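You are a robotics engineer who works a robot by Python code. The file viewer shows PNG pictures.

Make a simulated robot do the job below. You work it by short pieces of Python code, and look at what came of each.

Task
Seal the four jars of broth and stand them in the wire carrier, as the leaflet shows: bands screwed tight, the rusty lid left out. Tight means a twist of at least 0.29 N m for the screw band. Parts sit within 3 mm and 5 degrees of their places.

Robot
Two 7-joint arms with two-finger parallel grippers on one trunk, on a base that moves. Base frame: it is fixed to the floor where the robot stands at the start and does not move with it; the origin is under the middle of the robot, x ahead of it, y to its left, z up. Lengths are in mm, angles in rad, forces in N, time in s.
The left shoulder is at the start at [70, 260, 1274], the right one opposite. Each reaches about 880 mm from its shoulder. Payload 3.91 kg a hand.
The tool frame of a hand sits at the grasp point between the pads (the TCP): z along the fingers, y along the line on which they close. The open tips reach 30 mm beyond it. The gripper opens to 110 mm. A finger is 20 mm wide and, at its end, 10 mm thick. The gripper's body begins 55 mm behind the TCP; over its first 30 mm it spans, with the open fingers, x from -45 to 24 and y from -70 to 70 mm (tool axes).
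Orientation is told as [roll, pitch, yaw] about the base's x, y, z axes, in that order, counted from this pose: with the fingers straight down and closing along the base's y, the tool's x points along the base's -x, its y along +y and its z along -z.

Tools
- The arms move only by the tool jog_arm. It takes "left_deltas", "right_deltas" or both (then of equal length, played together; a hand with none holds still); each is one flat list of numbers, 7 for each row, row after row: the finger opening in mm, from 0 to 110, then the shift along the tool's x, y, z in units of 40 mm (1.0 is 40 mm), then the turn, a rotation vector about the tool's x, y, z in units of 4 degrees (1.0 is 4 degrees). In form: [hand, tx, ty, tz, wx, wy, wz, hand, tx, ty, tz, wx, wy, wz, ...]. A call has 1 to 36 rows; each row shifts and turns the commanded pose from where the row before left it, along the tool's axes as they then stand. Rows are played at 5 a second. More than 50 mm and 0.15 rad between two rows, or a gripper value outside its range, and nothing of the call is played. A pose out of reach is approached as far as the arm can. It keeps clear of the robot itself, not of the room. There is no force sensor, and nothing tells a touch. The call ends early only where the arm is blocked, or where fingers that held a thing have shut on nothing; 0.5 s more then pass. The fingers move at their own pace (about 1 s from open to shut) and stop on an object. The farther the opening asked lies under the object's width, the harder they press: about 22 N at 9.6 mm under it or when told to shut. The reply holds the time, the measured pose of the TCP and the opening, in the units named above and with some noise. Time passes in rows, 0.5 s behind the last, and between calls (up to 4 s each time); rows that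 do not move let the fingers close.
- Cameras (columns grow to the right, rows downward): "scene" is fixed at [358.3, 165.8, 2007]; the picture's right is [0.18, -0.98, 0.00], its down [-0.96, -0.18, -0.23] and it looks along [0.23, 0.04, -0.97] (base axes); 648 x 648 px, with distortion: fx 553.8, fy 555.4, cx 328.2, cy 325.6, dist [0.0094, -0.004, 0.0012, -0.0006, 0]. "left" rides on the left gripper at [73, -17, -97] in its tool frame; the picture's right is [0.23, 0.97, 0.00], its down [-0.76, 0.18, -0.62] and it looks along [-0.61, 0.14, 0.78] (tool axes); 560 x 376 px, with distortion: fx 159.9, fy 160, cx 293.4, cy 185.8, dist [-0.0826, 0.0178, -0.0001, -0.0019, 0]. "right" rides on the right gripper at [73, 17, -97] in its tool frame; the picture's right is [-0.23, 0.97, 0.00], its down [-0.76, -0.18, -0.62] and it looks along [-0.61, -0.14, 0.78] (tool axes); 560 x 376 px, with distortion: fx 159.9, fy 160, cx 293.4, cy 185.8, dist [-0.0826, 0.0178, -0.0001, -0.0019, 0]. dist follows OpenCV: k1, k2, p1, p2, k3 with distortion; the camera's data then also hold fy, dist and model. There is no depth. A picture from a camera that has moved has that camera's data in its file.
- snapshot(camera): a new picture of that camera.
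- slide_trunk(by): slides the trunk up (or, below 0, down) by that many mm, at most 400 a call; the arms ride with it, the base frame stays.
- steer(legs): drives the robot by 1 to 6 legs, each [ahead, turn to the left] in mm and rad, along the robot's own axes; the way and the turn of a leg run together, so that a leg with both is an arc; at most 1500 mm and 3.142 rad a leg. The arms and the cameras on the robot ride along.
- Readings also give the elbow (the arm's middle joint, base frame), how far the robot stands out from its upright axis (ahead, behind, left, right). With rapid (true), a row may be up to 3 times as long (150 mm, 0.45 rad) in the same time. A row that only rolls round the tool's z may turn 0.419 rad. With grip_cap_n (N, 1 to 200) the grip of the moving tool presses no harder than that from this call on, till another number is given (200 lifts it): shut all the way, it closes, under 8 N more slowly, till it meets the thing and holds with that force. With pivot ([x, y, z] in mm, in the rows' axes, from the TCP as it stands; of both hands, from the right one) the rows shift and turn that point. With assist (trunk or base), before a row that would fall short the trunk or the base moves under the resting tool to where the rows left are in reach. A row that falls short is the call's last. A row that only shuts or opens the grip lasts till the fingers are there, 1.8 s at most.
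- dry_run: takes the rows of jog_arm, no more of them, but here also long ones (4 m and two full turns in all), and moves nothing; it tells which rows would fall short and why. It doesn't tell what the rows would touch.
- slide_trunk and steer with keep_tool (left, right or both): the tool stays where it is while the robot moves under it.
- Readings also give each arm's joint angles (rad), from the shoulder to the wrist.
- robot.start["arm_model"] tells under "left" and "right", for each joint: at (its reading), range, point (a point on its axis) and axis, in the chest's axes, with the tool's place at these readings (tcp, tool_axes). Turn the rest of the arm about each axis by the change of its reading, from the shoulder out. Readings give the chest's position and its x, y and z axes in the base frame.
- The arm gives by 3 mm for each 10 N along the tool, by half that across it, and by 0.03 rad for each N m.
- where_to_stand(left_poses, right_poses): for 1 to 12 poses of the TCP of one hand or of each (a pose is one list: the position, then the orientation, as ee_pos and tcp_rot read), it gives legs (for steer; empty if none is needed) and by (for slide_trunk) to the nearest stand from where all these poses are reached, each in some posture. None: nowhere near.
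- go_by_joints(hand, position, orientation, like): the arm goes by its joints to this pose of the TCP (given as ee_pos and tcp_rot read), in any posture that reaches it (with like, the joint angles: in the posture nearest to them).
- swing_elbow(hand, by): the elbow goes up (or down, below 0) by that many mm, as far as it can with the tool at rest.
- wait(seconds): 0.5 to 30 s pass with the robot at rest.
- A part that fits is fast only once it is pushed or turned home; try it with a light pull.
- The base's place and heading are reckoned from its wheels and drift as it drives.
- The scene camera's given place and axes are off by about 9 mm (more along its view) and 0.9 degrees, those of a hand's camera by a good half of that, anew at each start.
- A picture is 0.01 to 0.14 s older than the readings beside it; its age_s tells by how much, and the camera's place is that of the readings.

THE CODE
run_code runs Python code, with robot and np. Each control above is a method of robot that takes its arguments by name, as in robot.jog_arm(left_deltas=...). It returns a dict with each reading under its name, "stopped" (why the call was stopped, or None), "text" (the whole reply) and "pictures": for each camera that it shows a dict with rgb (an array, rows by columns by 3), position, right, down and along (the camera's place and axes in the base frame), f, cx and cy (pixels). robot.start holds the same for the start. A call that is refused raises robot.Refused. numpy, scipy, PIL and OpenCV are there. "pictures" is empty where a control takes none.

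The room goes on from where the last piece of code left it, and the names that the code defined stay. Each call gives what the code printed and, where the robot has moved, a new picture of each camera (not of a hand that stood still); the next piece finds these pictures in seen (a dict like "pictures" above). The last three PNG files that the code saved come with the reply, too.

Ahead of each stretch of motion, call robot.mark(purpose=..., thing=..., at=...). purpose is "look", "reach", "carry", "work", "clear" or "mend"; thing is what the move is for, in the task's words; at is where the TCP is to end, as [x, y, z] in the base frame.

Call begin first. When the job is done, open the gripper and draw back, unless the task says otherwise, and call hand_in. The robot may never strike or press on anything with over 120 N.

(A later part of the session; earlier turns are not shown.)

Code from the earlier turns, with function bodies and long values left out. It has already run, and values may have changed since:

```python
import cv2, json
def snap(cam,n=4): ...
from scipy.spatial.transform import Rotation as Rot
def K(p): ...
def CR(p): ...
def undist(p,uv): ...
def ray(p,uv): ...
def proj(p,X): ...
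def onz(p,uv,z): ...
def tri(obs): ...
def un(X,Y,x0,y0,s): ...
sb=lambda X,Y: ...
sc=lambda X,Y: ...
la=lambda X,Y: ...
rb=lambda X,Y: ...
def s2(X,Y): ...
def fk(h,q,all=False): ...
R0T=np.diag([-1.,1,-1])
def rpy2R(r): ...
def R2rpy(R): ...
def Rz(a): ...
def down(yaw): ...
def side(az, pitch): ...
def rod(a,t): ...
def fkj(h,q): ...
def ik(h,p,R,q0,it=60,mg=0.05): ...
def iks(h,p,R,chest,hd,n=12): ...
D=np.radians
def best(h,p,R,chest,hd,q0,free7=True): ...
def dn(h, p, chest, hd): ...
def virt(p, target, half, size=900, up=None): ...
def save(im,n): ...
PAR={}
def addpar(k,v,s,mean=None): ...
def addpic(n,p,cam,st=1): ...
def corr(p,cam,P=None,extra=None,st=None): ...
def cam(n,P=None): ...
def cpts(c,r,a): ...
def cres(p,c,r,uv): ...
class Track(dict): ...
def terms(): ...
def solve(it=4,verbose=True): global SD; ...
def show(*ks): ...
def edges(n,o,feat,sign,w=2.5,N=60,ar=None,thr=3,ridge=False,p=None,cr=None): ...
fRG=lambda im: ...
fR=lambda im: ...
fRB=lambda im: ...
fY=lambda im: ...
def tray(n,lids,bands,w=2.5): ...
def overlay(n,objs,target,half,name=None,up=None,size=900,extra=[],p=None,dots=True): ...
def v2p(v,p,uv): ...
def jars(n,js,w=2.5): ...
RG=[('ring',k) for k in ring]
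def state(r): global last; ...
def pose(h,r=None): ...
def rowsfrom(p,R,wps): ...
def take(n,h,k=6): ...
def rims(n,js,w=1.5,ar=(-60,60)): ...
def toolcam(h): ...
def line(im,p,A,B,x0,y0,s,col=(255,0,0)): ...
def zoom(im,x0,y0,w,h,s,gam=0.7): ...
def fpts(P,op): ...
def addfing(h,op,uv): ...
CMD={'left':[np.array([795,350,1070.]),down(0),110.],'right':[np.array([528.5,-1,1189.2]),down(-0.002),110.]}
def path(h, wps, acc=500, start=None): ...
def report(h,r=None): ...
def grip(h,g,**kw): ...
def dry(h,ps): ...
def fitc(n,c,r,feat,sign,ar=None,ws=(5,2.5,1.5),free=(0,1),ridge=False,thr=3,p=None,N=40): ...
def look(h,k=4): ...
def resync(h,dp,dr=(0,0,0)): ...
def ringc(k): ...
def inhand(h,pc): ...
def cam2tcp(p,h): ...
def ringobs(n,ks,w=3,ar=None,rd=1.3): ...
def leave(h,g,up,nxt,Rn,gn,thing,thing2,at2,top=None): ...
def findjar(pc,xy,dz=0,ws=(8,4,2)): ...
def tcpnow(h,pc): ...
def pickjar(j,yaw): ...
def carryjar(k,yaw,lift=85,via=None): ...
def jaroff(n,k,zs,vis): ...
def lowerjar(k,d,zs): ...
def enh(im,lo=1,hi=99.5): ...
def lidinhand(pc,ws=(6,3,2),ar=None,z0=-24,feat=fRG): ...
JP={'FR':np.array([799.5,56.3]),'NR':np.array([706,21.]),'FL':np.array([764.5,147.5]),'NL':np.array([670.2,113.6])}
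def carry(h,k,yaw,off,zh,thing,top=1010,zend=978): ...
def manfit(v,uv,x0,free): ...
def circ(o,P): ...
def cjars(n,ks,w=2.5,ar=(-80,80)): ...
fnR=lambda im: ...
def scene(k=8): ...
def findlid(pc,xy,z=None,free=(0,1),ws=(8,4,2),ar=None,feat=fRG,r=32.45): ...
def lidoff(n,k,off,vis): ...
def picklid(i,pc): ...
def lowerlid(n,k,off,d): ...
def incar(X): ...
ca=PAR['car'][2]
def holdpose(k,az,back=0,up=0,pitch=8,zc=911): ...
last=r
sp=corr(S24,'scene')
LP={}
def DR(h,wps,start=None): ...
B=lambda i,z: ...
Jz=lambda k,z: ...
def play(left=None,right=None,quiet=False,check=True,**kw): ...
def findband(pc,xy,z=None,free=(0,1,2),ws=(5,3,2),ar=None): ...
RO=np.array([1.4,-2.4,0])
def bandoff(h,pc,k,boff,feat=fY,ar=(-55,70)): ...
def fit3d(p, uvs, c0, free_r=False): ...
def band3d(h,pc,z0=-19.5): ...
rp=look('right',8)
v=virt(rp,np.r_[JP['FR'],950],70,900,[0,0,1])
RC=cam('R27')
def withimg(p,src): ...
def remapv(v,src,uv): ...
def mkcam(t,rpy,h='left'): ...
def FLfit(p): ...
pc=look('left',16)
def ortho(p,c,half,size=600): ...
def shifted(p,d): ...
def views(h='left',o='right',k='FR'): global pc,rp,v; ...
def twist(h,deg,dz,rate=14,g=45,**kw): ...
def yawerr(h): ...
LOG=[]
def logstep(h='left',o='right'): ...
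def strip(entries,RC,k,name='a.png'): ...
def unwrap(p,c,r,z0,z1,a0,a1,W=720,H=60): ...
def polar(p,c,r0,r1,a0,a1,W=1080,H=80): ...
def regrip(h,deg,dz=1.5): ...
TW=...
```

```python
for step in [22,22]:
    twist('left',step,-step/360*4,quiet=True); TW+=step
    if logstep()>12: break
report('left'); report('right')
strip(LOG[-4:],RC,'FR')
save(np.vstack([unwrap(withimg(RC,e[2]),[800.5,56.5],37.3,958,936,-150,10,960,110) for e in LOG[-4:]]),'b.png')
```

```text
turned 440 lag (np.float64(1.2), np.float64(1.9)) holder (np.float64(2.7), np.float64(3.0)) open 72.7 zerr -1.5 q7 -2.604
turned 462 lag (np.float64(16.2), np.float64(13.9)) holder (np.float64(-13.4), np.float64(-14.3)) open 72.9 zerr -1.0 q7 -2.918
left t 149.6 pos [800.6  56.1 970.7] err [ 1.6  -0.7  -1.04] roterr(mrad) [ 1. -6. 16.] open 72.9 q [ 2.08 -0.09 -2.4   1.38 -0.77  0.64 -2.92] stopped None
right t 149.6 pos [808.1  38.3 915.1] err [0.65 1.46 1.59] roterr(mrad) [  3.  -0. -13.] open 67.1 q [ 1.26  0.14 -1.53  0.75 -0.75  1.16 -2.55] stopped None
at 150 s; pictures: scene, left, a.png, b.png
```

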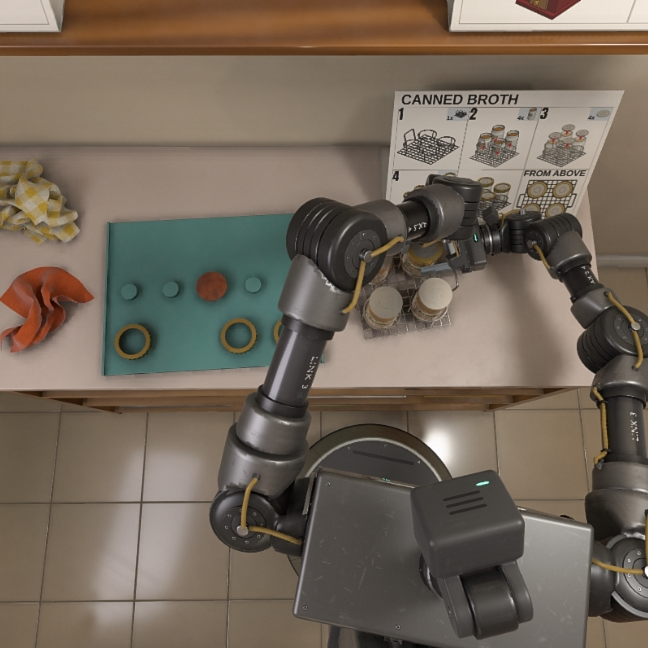

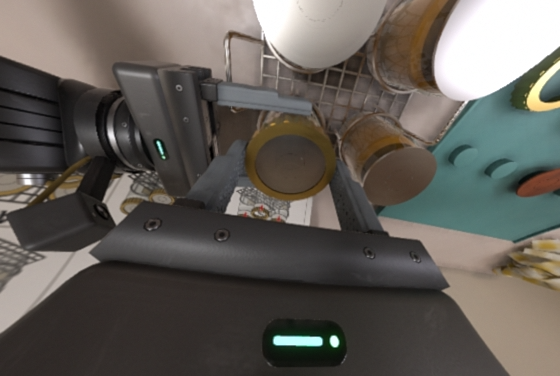

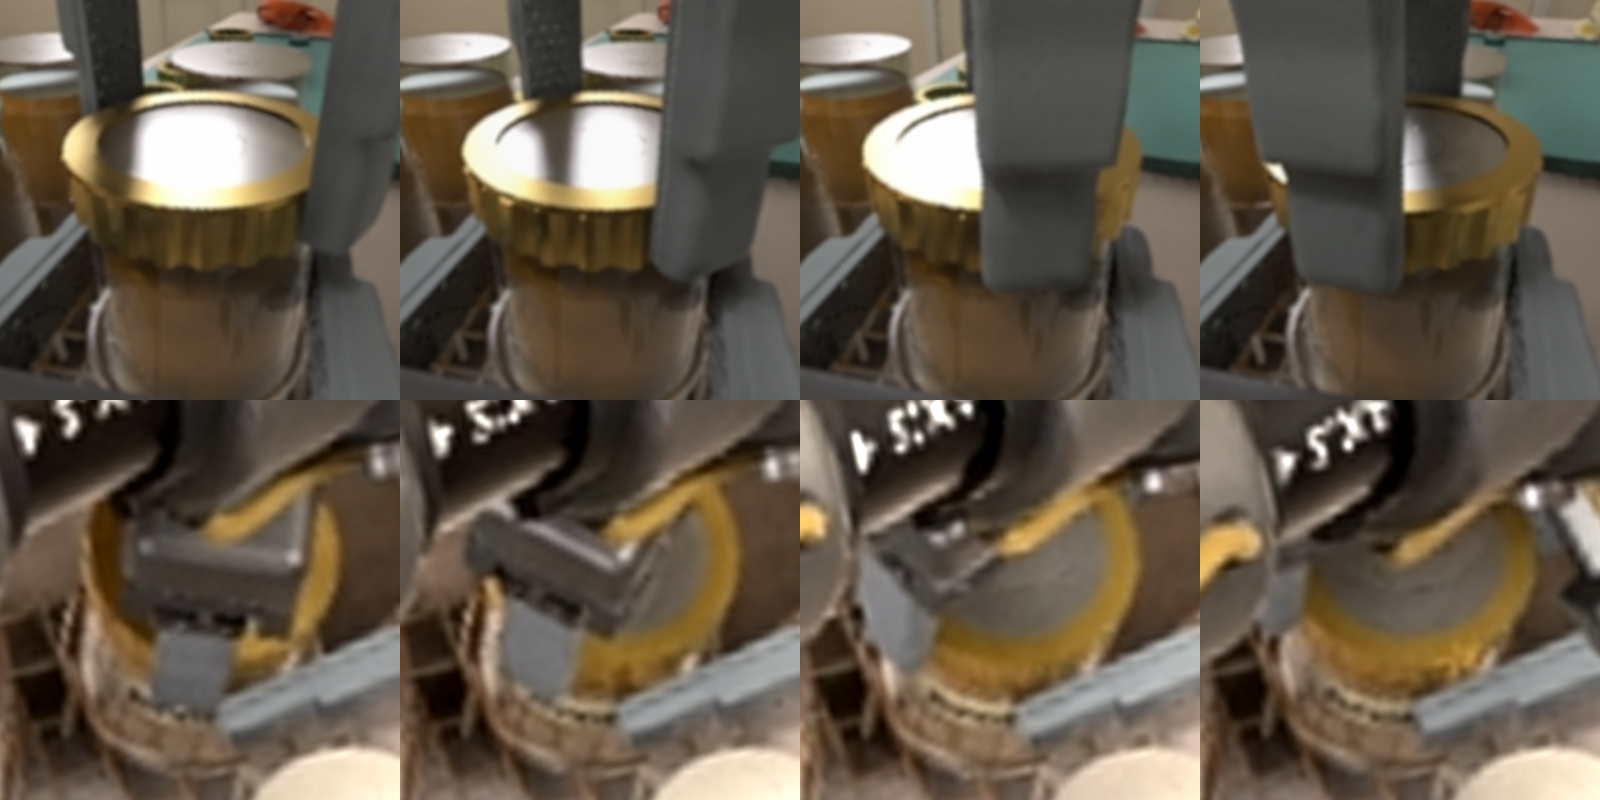

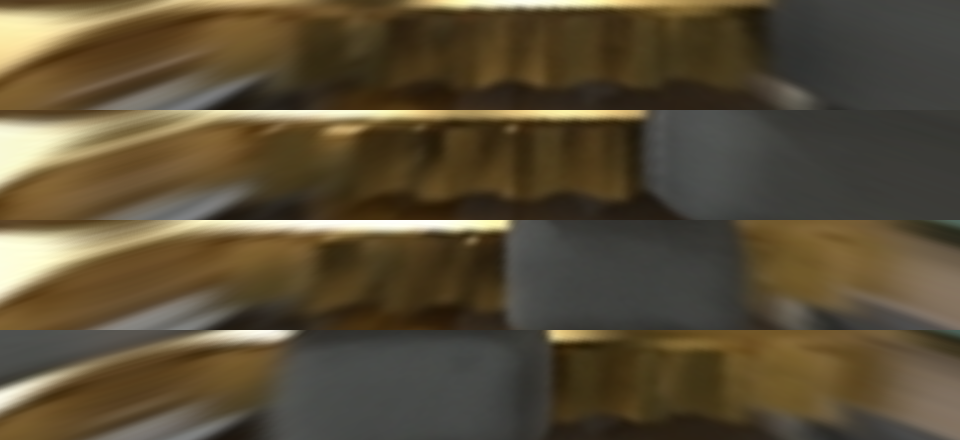

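```python
print([l for l in last['text'].split('\n') if 'allow' in l])
twist('left',5,0,quiet=True); TW+=5; logstep(); report('left'); report('right')
strip(LOG[-3:],RC,'FR')
save(np.vstack([unwrap(withimg(RC,e[2]),[800.5,56.5],37.3,958,936,-150,10,960,110) for e in LOG[-2:]]),'b.png')
```

```text
["left joints allow a turn about the tool's z of: [0.175, -6.283]"]
turned 467 lag (np.float64(22.5), np.float64(18.8)) holder (np.float64(-13.4), np.float64(-15.2)) open 72.3 zerr -2.7 q7 -2.986
left t 150.2 pos [799.   56.1 969. ] err [ 0.   -0.7  -2.74] roterr(mrad) [-1. -5. 22.] open 72.3 q [ 2.08 -0.09 -2.42  1.39 -0.75  0.64 -2.99] stopped None
right t 150.2 pos [808.3  38.3 915.1] err [0.85 1.46 1.59] roterr(mrad) [  3.  -0. -13.] open 67.1 q [ 1.26  0.14 -1.53  0.74 -0.75  1.16 -2.55] stopped None
at 150 s; pictures: scene, left, a.png, b.png
```

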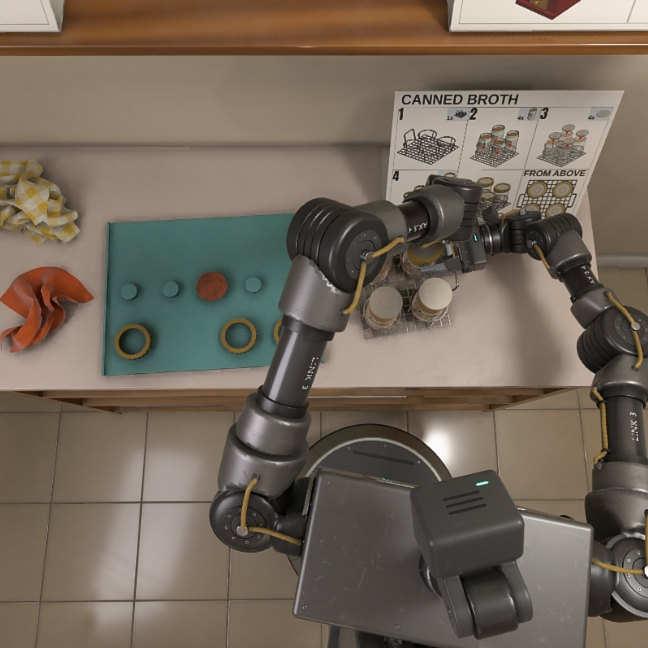

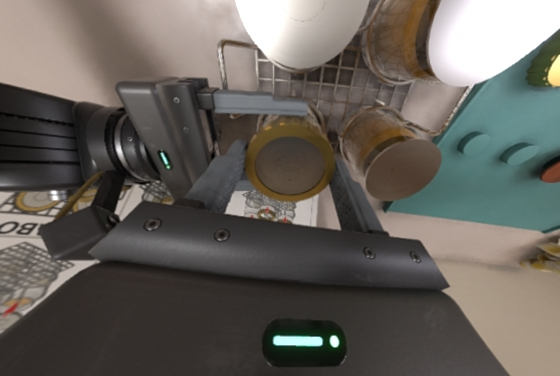

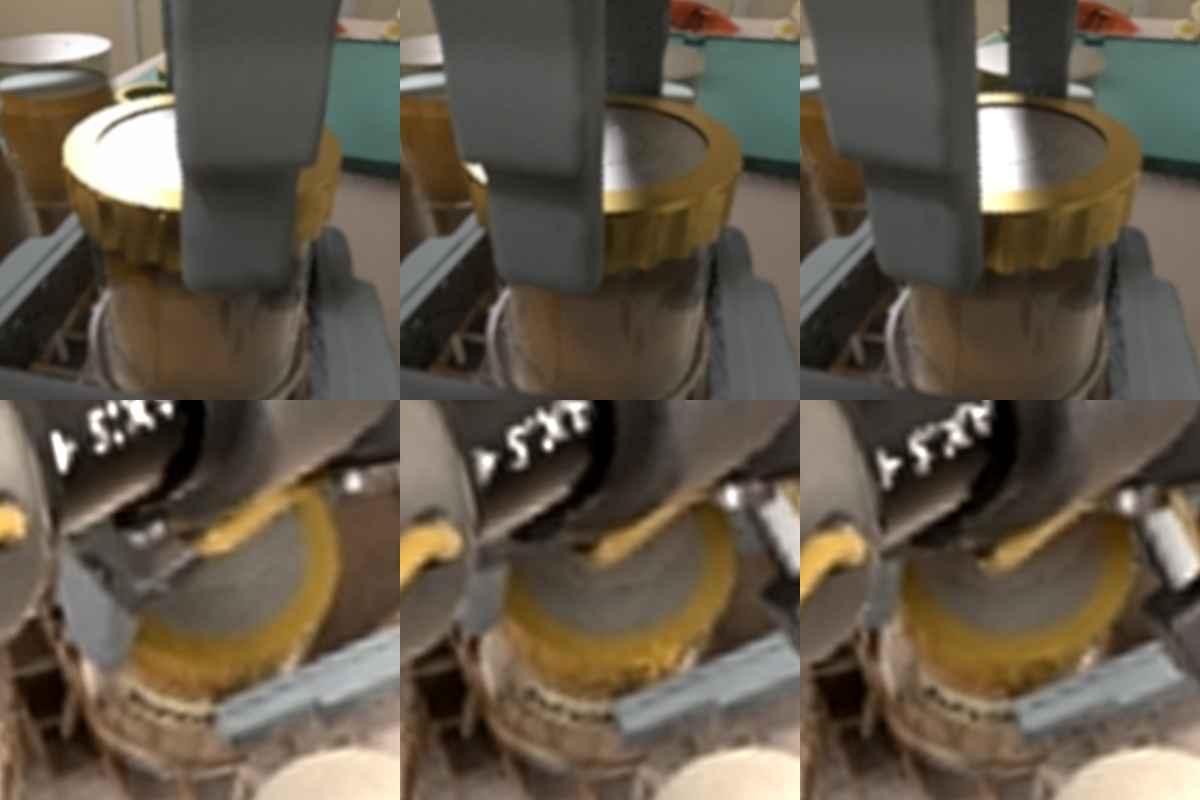

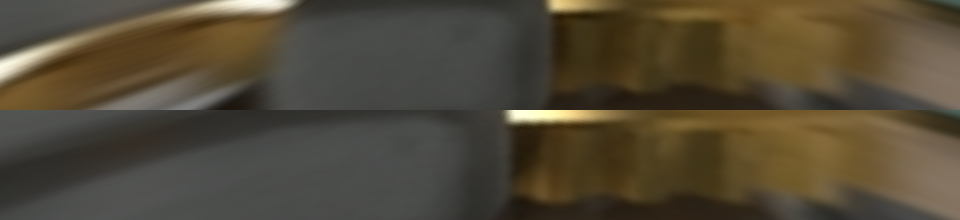

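```python
import inspect
def withyaw(ps,y0,y1,i0=1,i1=None):
    # replace the orientations by a smooth turn of the upright hand from yaw y0 to y1 (degrees)
    n=len(ps); i1=n-1 if i1 is None else i1
    w=np.zeros(n); w[i0:i1]=1; w[i0]=w[i1-1]=.5; u=np.cumsum(w)/w.sum(); print('deg/row',abs(y1-y0)/w.sum())
    assert abs(y1-y0)/w.sum()<23.9
    return [(p,down(D(y0+(y1-y0)*x)),g) for (p,_,g),x in zip(ps,u)]
def yawof(R): return np.degrees(np.arctan2(-R[1,0],-R[0,0]))
p=CMD['left'][0].copy(); y0=yawof(CMD['left'][1])-360; print(y0)
Bp=B(3,885.5)
pl=path('left',[dict(p=[p[0],p[1],1015],g=86,v=110,b=15),dict(p=[690,235,1015],g=96,v=170,b=50),dict(p=Bp+[0,0,55],v=170,b=25),dict(p=Bp+[0,0,24],v=90)],acc=350)
pl=withyaw(pl,y0,-12,1)
pr=path('right',[dict(p=holdpose('FR',90,62,14)[0]+RO,g=86,v=100,b=10),dict(p=holdpose('NR',90,62,14)[0]+RO,v=120,b=10),dict(p=holdpose('NR',90,25,4)[0]+RO,v=70,b=12),dict(p=holdpose('NR',90)[0]+RO,v=45)],acc=300)
print(len(pl),len(pr))
robot.mark(purpose='clear',thing='screw band',at=[p[0],p[1],1015])
play(left=[(p,CMD['left'][1],86)]*3,right=[tuple(CMD['right'][:2])+(g,) for g in (45,45,86)],quiet=True)
pr=[tuple(CMD['right'][:2])+(86,)]*2+pr
robot.mark(purpose='reach',thing='screw band',at=Bp.tolist())
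play(left=pl,right=pr)
take('R28','right'); print(cam2tcp(cam('R28'),'right')[0])
pc=look('left'); print(findband(pc,PAR['band3']),PAR['band3'],cam2tcp(pc,'left')[0])
overlay('R28',RG,np.r_[JP['NR'],925],80,'a.png',up=[0,0,1],extra=[(np.r_[LP[k]+[1.7,-1.1],952.5],32.45) for k in LP])
sp=scene(); overlay(None,[],[740,80,920],130,'b.png',p=sp,extra=[(np.r_[JP[k],952.5],32.5) for k in ['NR','NL','FL']]+[(np.r_[ringc('FR')[:2],955],28)],size=800);
```

```text
-350.0
deg/row 21.125
19 15
Traceback (most recent call last):
  File "code70", line 20, in <module>
    play(left=pl,right=pr)
    ~~~~^^^^^^^^^^^^^^^^^^
  File "code52", line 11, in play
    r=_play0(left,right,quiet,**kw)
  File "code16", line 38, in play
    r=robot.jog_arm(**{h+'_deltas':rowsfrom(CMD[h][0],CMD[h][1],x[i:i+36]) for h,x in Q.items()},**kw); last=r
Refused: row 2 steps farther than a row can; nothing moved
at 152 s; pictures: scene, right, left
```

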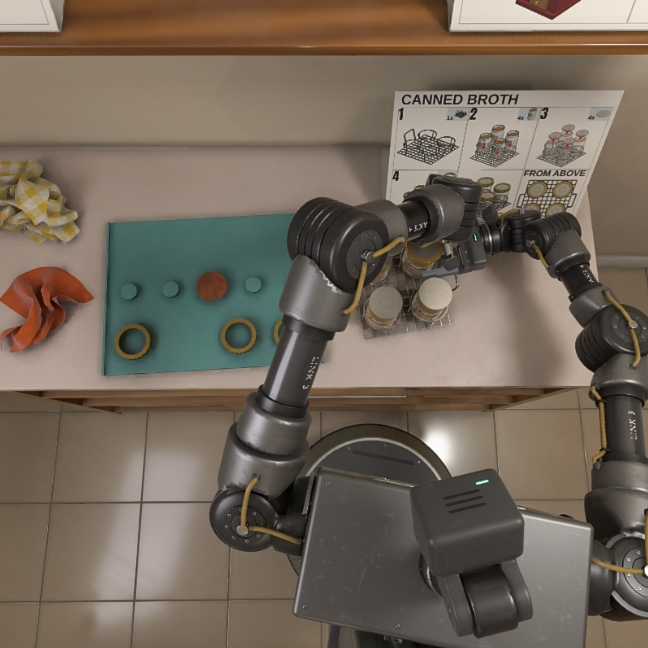

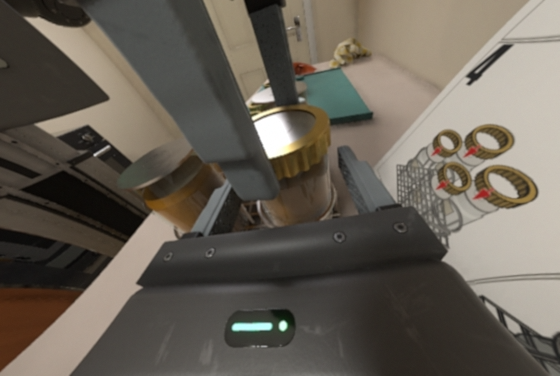

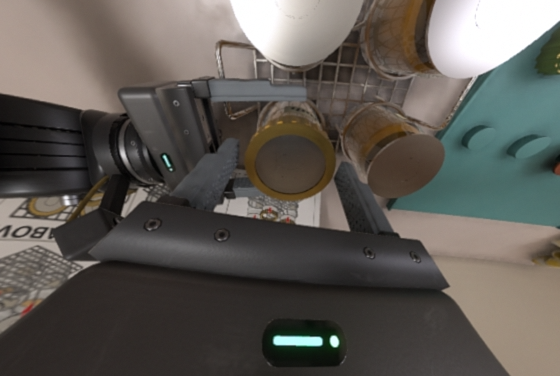

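```python
def withyaw(ps,y0,y1,i0=0,i1=None):
    n=len(ps); i1=n if i1 is None else i1
    w=np.zeros(n); w[i0:i1]=1; w[i0]=w[i1-1]=.5; u=np.cumsum(w)/w.sum(); print('rows',n,'deg/row',abs(y1-y0)/w.sum())
    assert abs(y1-y0)/w.sum()<8.55
    return [(p,down(D(y0+(y1-y0)*x)),g) for (p,_,g),x in zip(ps,u)]
pl=path('left',[dict(p=[p[0],p[1],1015],g=86,v=90,b=15),dict(p=[690,235,1015],g=96,v=145,b=50),dict(p=Bp+[0,0,55],v=145,b=25),dict(p=Bp+[0,0,24],v=80)],acc=350)
pl=withyaw(pl,y0,-175)
robot.mark(purpose='reach',thing='screw band',at=Bp.tolist())
play(left=pl,right=pr[2:])
take('R28','right'); print(cam2tcp(cam('R28'),'right')[0])
pc=look('left'); print(findband(pc,PAR['band3']),PAR['band3'],cam2tcp(pc,'left')[0])
overlay('R28',RG,np.r_[JP['NR'],925],80,'a.png',up=[0,0,1],extra=[(np.r_[LP[k]+[1.7,-1.1],952.5],32.45) for k in LP])
sp=scene(); overlay(None,[],[740,80,920],130,'b.png',p=sp,extra=[(np.r_[JP[k],952.5],32.5) for k in ['NR','NL','FL']]+[(np.r_[ringc('FR')[:2],955],28)],size=800);
```

```text
rows 21 deg/row 8.75
Traceback (most recent call last):
  File "code71", line 8, in <module>
    pl=withyaw(pl,y0,-175)
  File "code71", line 5, in withyaw
    assert abs(y1-y0)/w.sum()<8.55
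           ^^^^^^^^^^^^^^^^^^^^^^^
AssertionError
at 152 s; pictures: none, as the robot has not moved
```

```python
pl=withyaw(pl,y0,-180)
robot.mark(purpose='reach',thing='screw band',at=Bp.tolist())
play(left=pl,right=pr[2:])
take('R28','right'); print(cam2tcp(cam('R28'),'right')[0])
pc=look('left'); print(findband(pc,PAR['band3']),PAR['band3'],cam2tcp(pc,'left')[0])
overlay('R28',RG,np.r_[JP['NR'],925],80,'a.png',up=[0,0,1],extra=[(np.r_[LP[k]+[1.7,-1.1],952.5],32.45) for k in LP])
sp=scene(); overlay(None,[],[740,80,920],130,'b.png',p=sp,extra=[(np.r_[JP[k],952.5],32.5) for k in ['NR','NL','FL']]+[(np.r_[ringc('FR')[:2],955],28)],size=800);
```

```text
rows 21 deg/row 8.5
left t 156.2 pos [567.2 396.7 907.6] err [ 0.54 -1.01 -1.9 ] roterr(mrad) [ 0. -2.  3.] open 96.5 q [ 2.1   1.1  -2.31  2.37 -1.23 -0.01 -0.39] stopped None
right t 156.2 pos [714.4   3.2 913.9] err [0.66 2.18 0.39] roterr(mrad) [ 2. -0. -0.] open 86.3 q [ 1.06  0.43 -1.24  1.38 -0.82  0.79 -2.48] stopped None
[715.63   2.37 914.01]
(array([568.24, 398.77, 865.3 ,  27.96]), 60, 0.09) [566.66 397.71] [568.88 398.42 907.5 ]
at 156 s; pictures: scene, right, left, a.png, b.png
```

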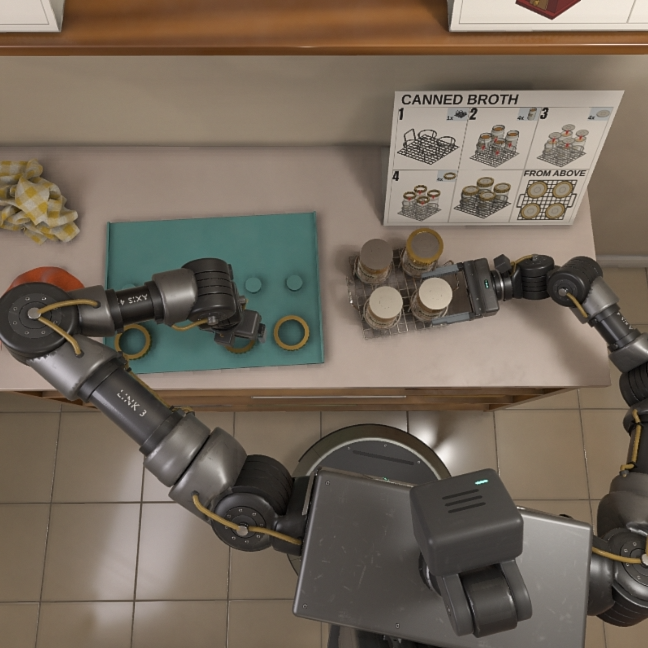

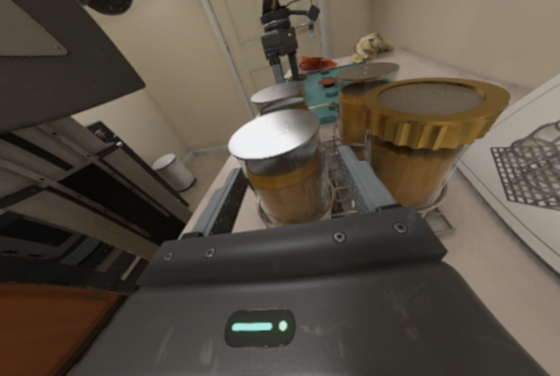

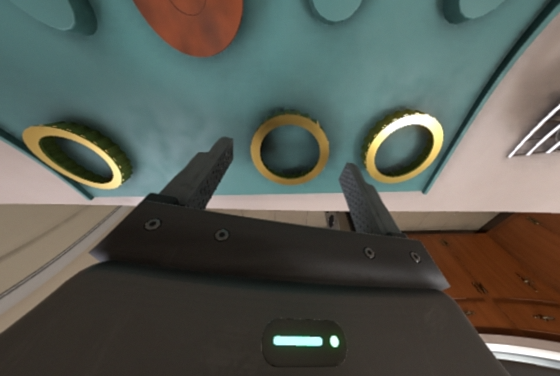

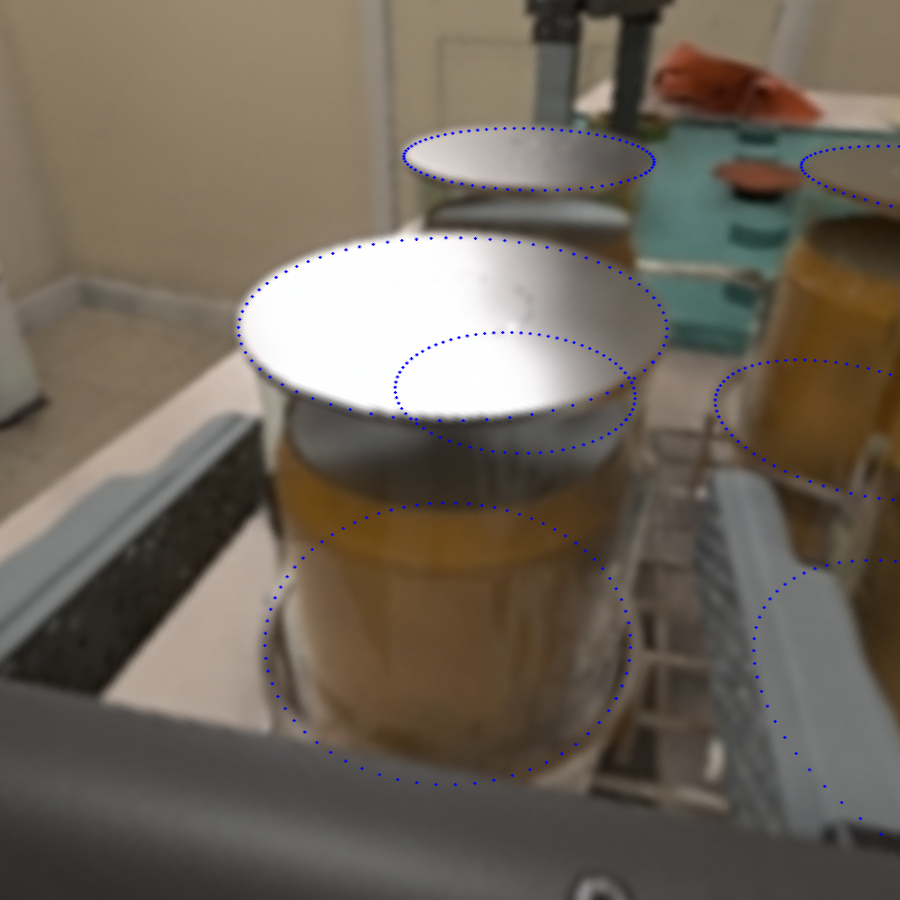

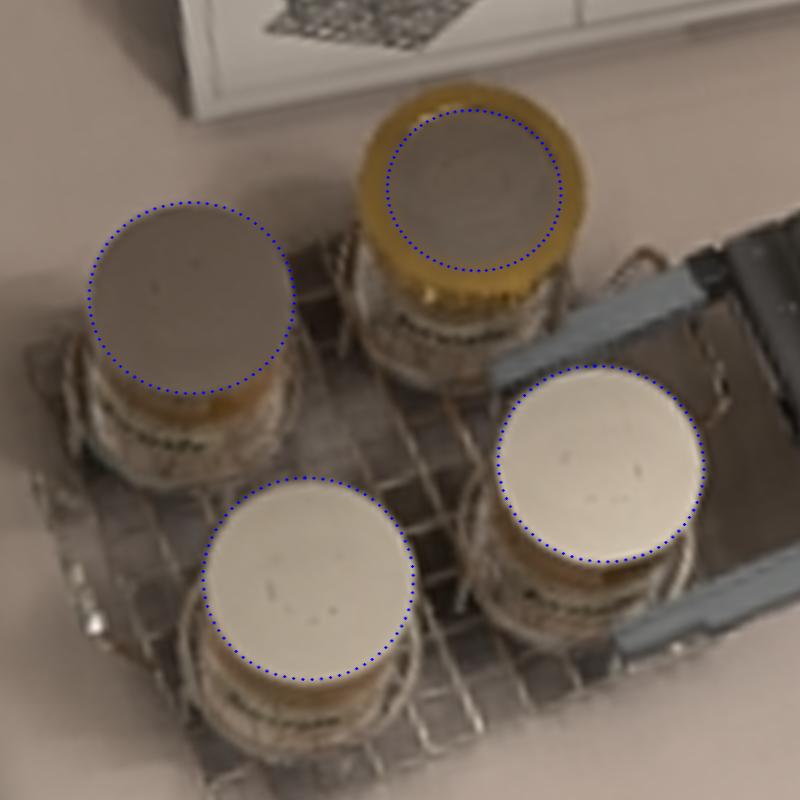

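```python
far=np.array([np.cos(ca),np.sin(ca),0])
def pickband(h,i,pc,other=None):
    a=findband(pc,PAR['band%d'%i]); t=cam2tcp(pc,h)[0]; assert a[1]>50 and a[2]<.3 and np.linalg.norm(a[0][:2]-t[:2])<8
    T=CMD[h][0]+(a[0][:3]+[0,0,20.3]-t); R=CMD[h][1]
    ps=path(h,[dict(p=T,g=90,v=45)])
    robot.mark(purpose='reach',thing='screw band',at=T.tolist())
    play(**{h:ps},**(other or {}))
    a=findband(inhand(h,look(h)),[0,0],-20); print('before closing',a); assert np.abs(a[0][:2]).max()<4 and abs(a[0][2]+20)<3
    T=T+R@R0T@[.8*a[0][0],.8*a[0][1],0]
    play(**{h:[(T,R,84)]+[(T,R,45)]*3}); assert 70<last[h+'_opening']<76
    a=findband(inhand(h,look(h)),[0,0],-20); print('in hand',a); return a[0][:3]
hp=CMD['right'][0]-1.1*far; hR=CMD['right'][1]
boff=pickband('left',3,pc,dict(right=[(hp,hR,g) for g in [82,77,73,69,65,58,45]]))
take('R29','right',8); RC=cam('R29'); lidR=findlid(RC,LP['NR']+[1.7,-1.1],952.5,ws=(4,2),feat=fY,free=(0,1,2)); print(lidR)
def carryband(k,y0,y1,boff,zh=995):
    p=CMD['left'][0].copy(); T=np.r_[LP[k],zh]-Rz(D(y1))@[boff[0],boff[1],0]; u=T[:2]-p[:2]; u/=np.linalg.norm(u)
    s=max(0,(p[1]-290)/-u[1])
    for v_ in range(200,50,-4):
        w=[dict(p=p+[0,0,30],v=min(90,v_),b=18),dict(p=np.r_[p[:2]+u*s,1020],v=v_,b=50)] if s>40 else [dict(p=np.r_[p[:2],1020],v=v_,b=45)]
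        ps=path('left',w+[dict(p=np.r_[T[:2],1020],v=v_,b=16),dict(p=T,v=50)],acc=350)
        if abs(y1-y0)/(len(ps)-2)<8.5: break
    robot.mark(purpose='carry',thing='screw band',at=[T[0],T[1],979])
    return withyaw(ps,y0,y1,1)
play(left=carryband('NR',-180,-22,boff))
print([l for l in last['text'].split('\n') if 'allow' in l])
views(k='NR'); d=bandoff('left',pc,'NR',boff); print(d)
```

```text
left t 158.8 pos [568.  396.5 885.1] err [ 1.97 -1.56 -2.5 ] roterr(mrad) [ 0. -2.  2.] open 90.3 q [ 2.01  1.1  -2.29  2.34 -1.21 -0.07 -0.41] stopped None
right t 158.8 pos [713.7   3.6 913.2] err [ 0.99  2.97 -0.31] roterr(mrad) [-1. -0.  3.] open 67.3 q [ 1.05  0.43 -1.24  1.38 -0.82  0.78 -2.48] stopped None
before closing (array([  0.22,  -0.82, -20.55,  27.96]), 60, 0.1)
left t 160.3 pos [567.1 397.  886.6] err [ 1.25 -1.72 -1.  ] roterr(mrad) [-2. -2.  2.] open 71.7 q [ 2.02  1.11 -2.29  2.35 -1.21 -0.07 -0.42] stopped None
in hand (array([ -0.49,  -0.09, -21.03,  27.96]), 60, 0.09)
(array([707.35,  18.49, 953.9 ,  32.45]), 52, 0.17)
rows 21 deg/row 8.31578947368421
left t 164.9 pos [707.   19.1 993.2] err [ 1.38 -1.46 -1.8 ] roterr(mrad) [ 1. -0.  1.] open 71.7 q [ 1.97  0.03 -1.87  1.65 -1.26  0.37  2.8 ] stopped None
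["left joints allow a turn about the tool's z of: [6.109, -0.175]"]
in hand (array([ -0.23,  -0.26, -22.2 ]), array([-0.47,  0.04]), 0.14) tcp [707.49  19.46 994.63] band top [707.19  19.34 972.42]
band [707.02  19.59 973.59] lid (array([706.29,  20.09, 952.5 ,  32.45]), 30, 0.25) was [705.14  20.66]
[-0.72  0.5 ]
at 165 s; pictures: scene, right, left, a.png
```

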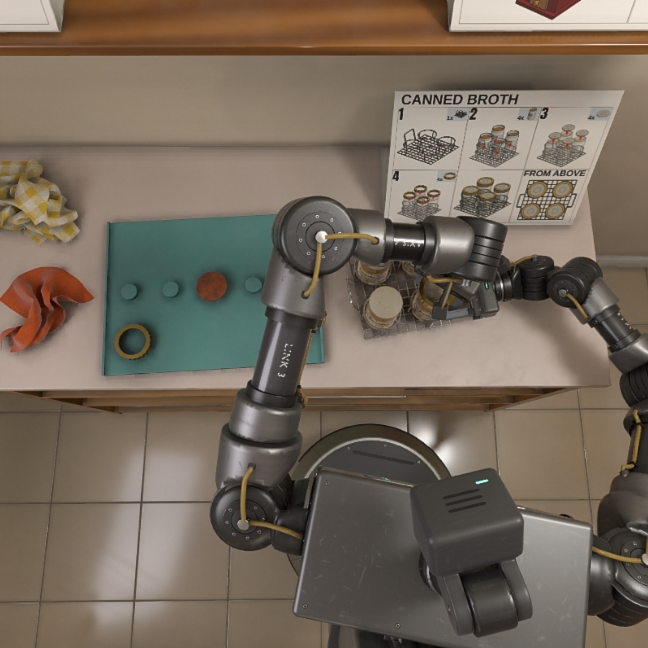

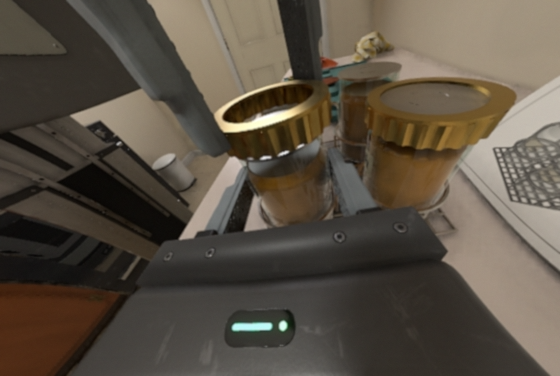

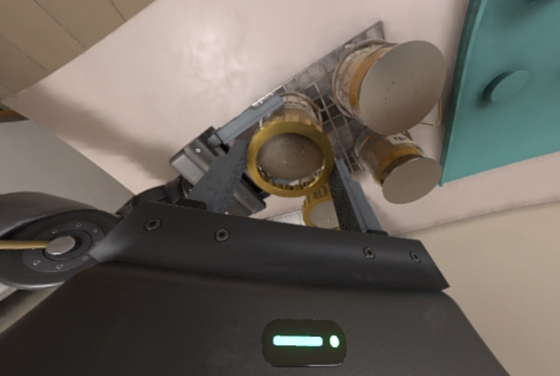

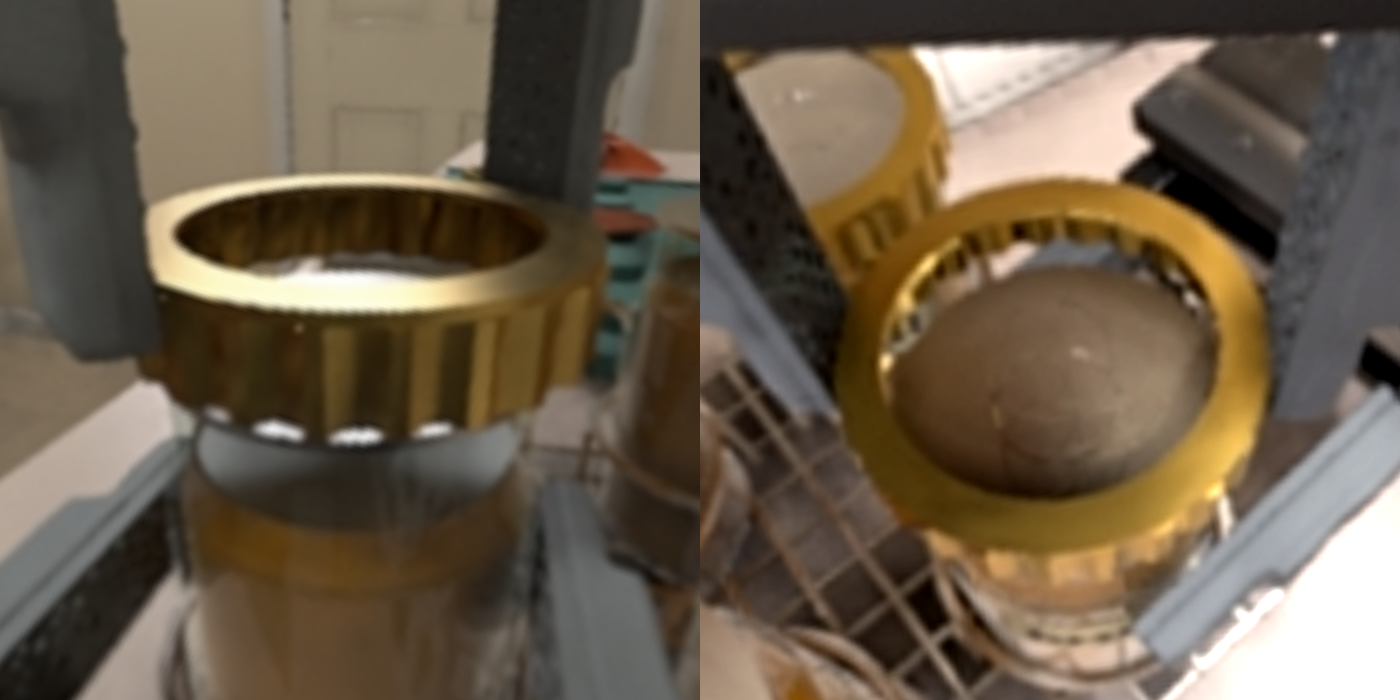

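```python
uo=remapv(v,rp,[(148,215),(230,183),(370,173),(500,185),(603,240),(560,285),(460,308),(370,313),(260,306),(170,286)]); ui=remapv(v,rp,[(176,233),(250,197),(360,187),(470,196),(545,232),(470,268),(250,270)])
c,tl,e=fit3d(RC,[(ui,27.96,0),(uo,36.9,0)],np.r_[JP['NR'],972]); print(c,tl,e,'to lid',lidR[0][:3]-c)
d2=(d+(lidR[0][:2]-c[:2]))/2; print(d2); assert np.linalg.norm(d2-d)<1
def hookframe(h,d,boff,ztop):
    # commanded place of the band's bottom centre when it is centred and level with the lid's top
    Rw=CMD[h][1]@R0T; bb=np.r_[boff[:2],boff[2]-14.4]
    return dict(C=CMD[h][0]+Rw@bb+[d[0],d[1],952.7+14.4-ztop],Rw=Rw,bb=bb,R=CMD[h][1])
def hk(F,x,z,tilt,v,b=.5,y=0):
    Rt=Rot.from_rotvec(F['Rw']@[0,-D(tilt),0]).as_matrix()
    return dict(p=F['C']+F['Rw']@[x,y,z]-Rt@F['Rw']@F['bb'],R=Rt@F['R'],v=v,b=b)
F=hookframe('left',d2,boff,972.9)
play(left=path('left',[hk(F,-1.5,4.5,5,50,1),hk(F,-1.5,0.8,5,8)]))
views(k='NR')
```

```text
[707.71  19.92 972.86] [0.22 0.49] 0.28 to lid [ -0.36  -1.43 -18.96]
[-0.54 -0.46]
left t 166.3 pos [701.2  21.  987.6] err [ 0.37 -0.82 -2.31] roterr(mrad) [ 0. -4.  3.] open 71.7 q [ 1.97  0.07 -1.86  1.76 -1.22  0.25  2.89] stopped None
in hand (array([ -0.49,  -0.22, -21.77]), array([-0.79,  0.02]), 0.16) tcp [703.24  21.59 989.49] band top [704.54  20.9  967.76]
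at 166 s; pictures: scene, left, a.png
```

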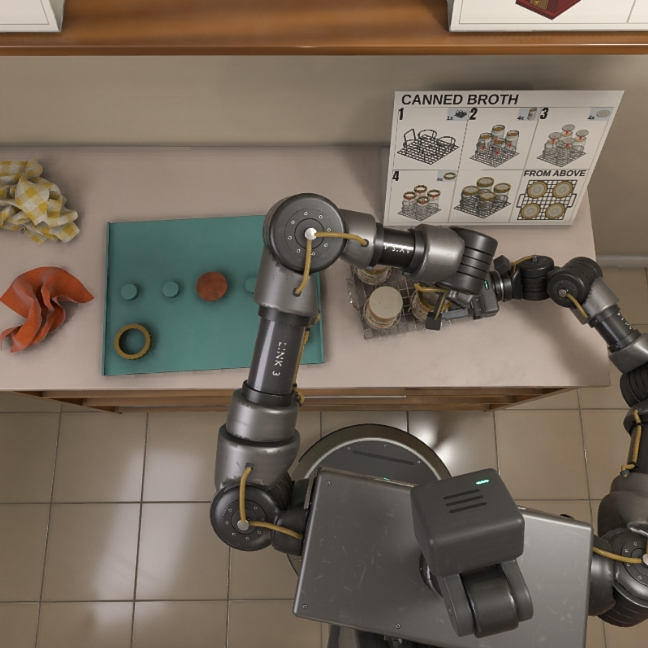

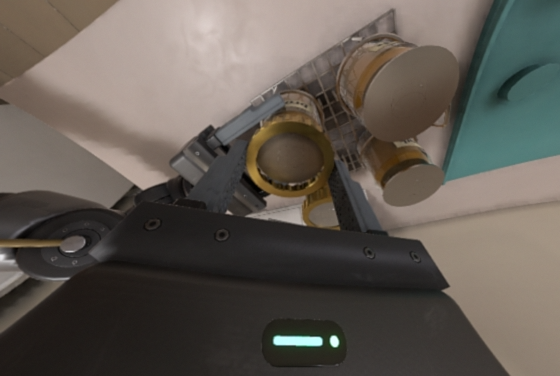

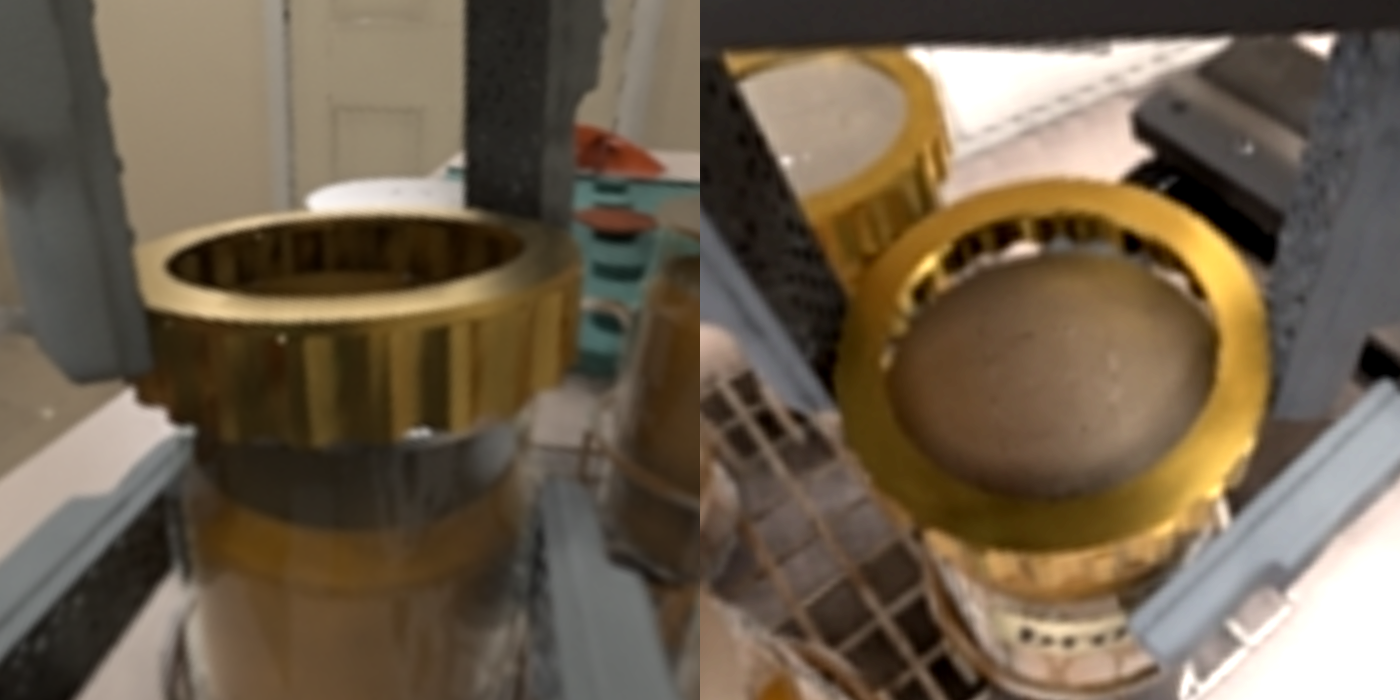

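```python
play(left=path('left',[hk(F,0.9,0.5,5,6),hk(F,0.9,-3,2.5,22,2),hk(F,0,-8,0,22)]))
views(k='NR'); report('right')
```

```text
left t 168.4 pos [707.1  18.5 983.4] err [ 2.02 -1.6   2.2 ] roterr(mrad) [-1. -8. -1.] open 71.3 q [ 1.95  0.03 -1.88  1.66 -1.24  0.34  2.81] stopped None
in hand (array([ -0.41,  -0.29, -22.2 ]), array([1.07, 4.13]), 0.12) tcp [708.18  18.09 984.72] band top [707.82  17.96 962.52]
right t 168.4 pos [713.6   3.9 913.7] err [0.89 3.27 0.19] roterr(mrad) [0. 2. 1.] open 67.3 q [ 1.05  0.43 -1.25  1.38 -0.82  0.78 -2.48] stopped None
at 168 s; pictures: scene, left, a.png
```

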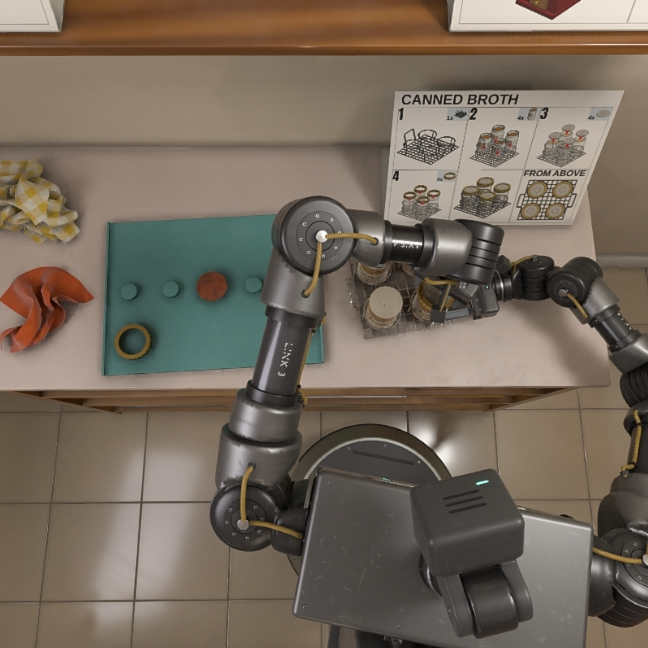

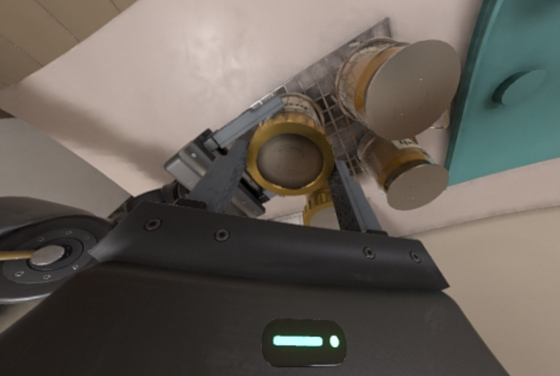

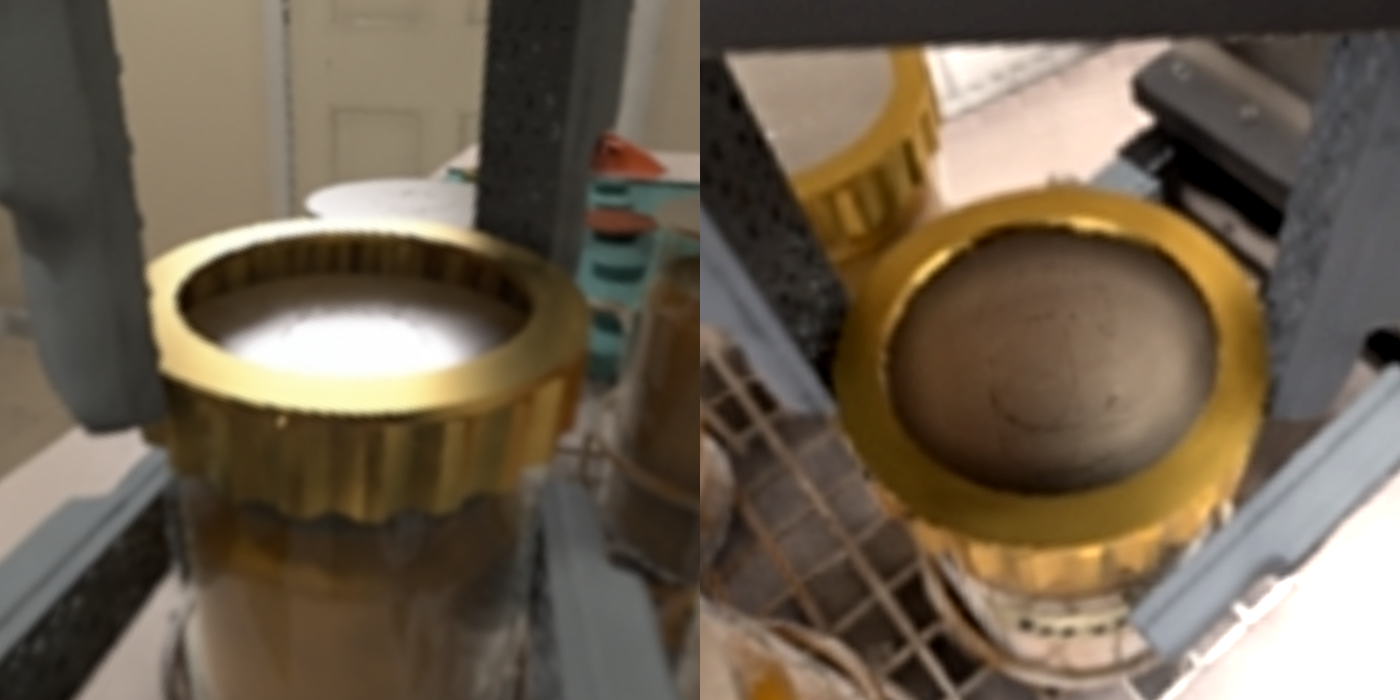

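```python
play(left=path('left',[hk(F,-0.7,-5,0,10,y=.2),hk(F,-2.2,-5,0,6,y=.8),hk(F,-2.0,-8.3,0,7,y=.8)]))
views(k='NR'); report('right')
```

```text
left t 169.8 pos [706.9  20.  982.8] err [ 3.37 -1.59  1.9 ] roterr(mrad) [-9. -6. -1.] open 71.4 q [ 1.95  0.04 -1.88  1.67 -1.24  0.34  2.82] stopped None
in hand (array([ -0.31,  -0.29, -22.42]), array([1.06, 2.47]), 0.16) tcp [706.02  18.91 983.83] band top [705.78  18.59 961.4 ]
right t 169.8 pos [712.2   4.5 914.2] err [-0.51  3.87  0.69] roterr(mrad) [ 0. -1.  2.] open 67.4 q [ 1.05  0.43 -1.25  1.38 -0.82  0.78 -2.49] stopped None
at 170 s; pictures: scene, a.png
```

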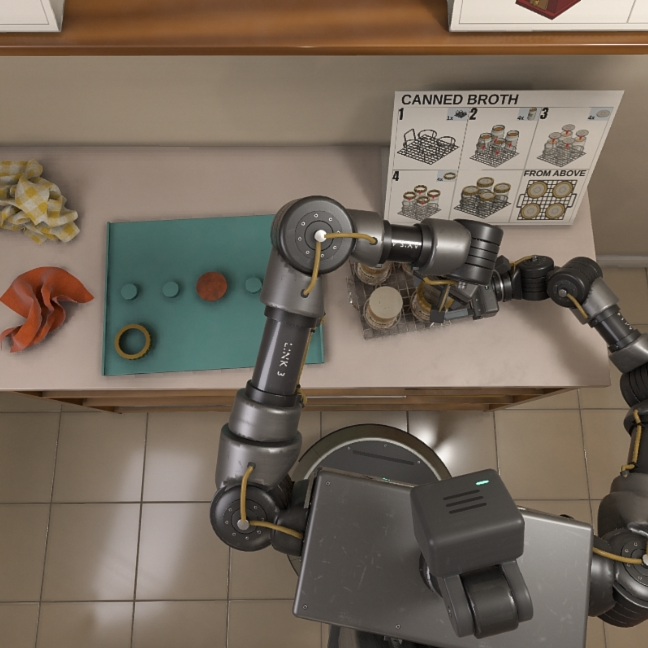

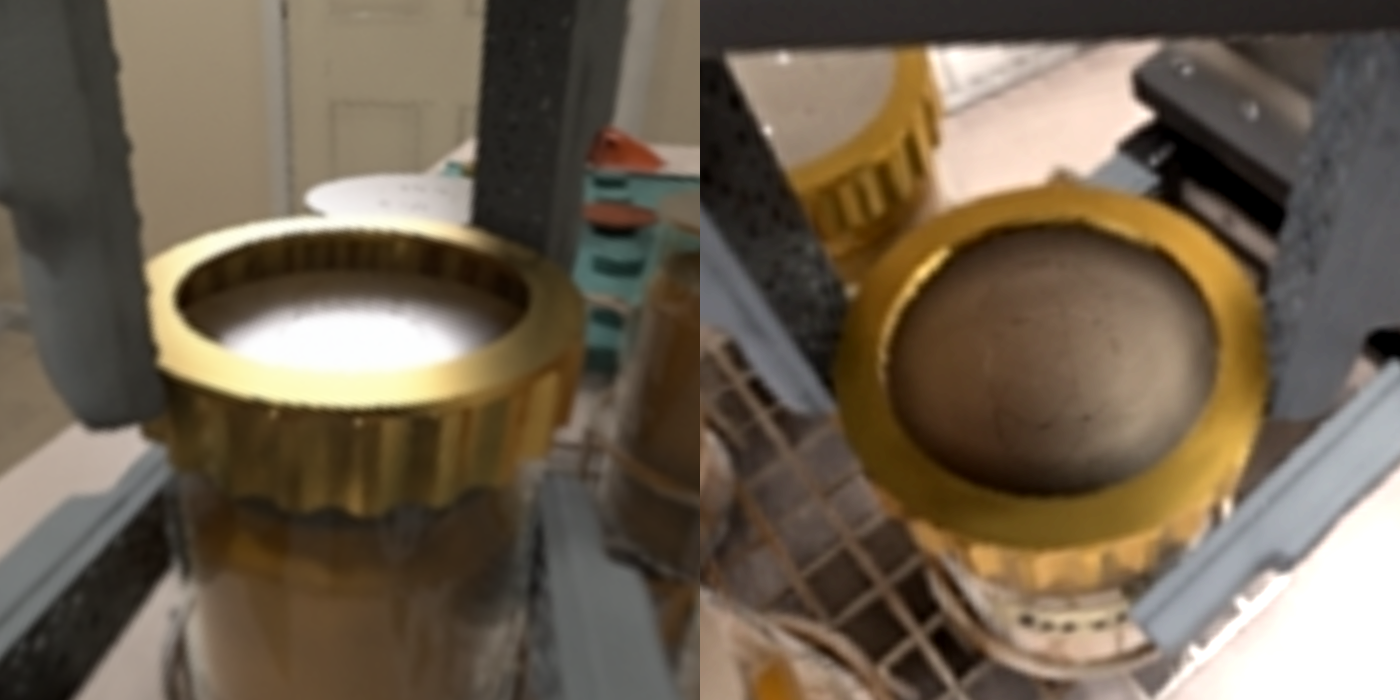

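```python
def bandR(v,rp,o,i,k,RCam=None):
    RCam=RC if RCam is None else RCam
    return fit3d(RCam,[(remapv(v,rp,i),27.96,0),(remapv(v,rp,o),36.9,0)],np.r_[JP[k],961])
print(bandR(v,rp,[(150,262),(230,226),(340,214),(460,226),(540,255),(585,310),(540,375),(450,402),(360,408),(260,398),(180,376)],[(176,300),(240,248),(340,232),(450,243),(529,302),(470,354),(360,370),(250,358)],'NR'),lidR)
A=virt(RC,np.r_[JP['NR'],940],48,700,[0,0,1])['rgb']; B_=virt(withimg(RC,rp),np.r_[JP['NR'],940],48,700,[0,0,1])['rgb']
C=virt(withimg(RC,LOG[6][2]),np.r_[JP['NR'],940],48,700,[0,0,1])['rgb']
save(np.hstack([A,B_]),'a.png'); save(C,'b.png')
```

```text
(array([707.94,  18.71, 962.3 ]), array([1.85, 1.86]), 0.28) (array([707.35,  18.49, 953.9 ,  32.45]), 52, 0.17)
at 170 s; pictures: a.png, b.png
```

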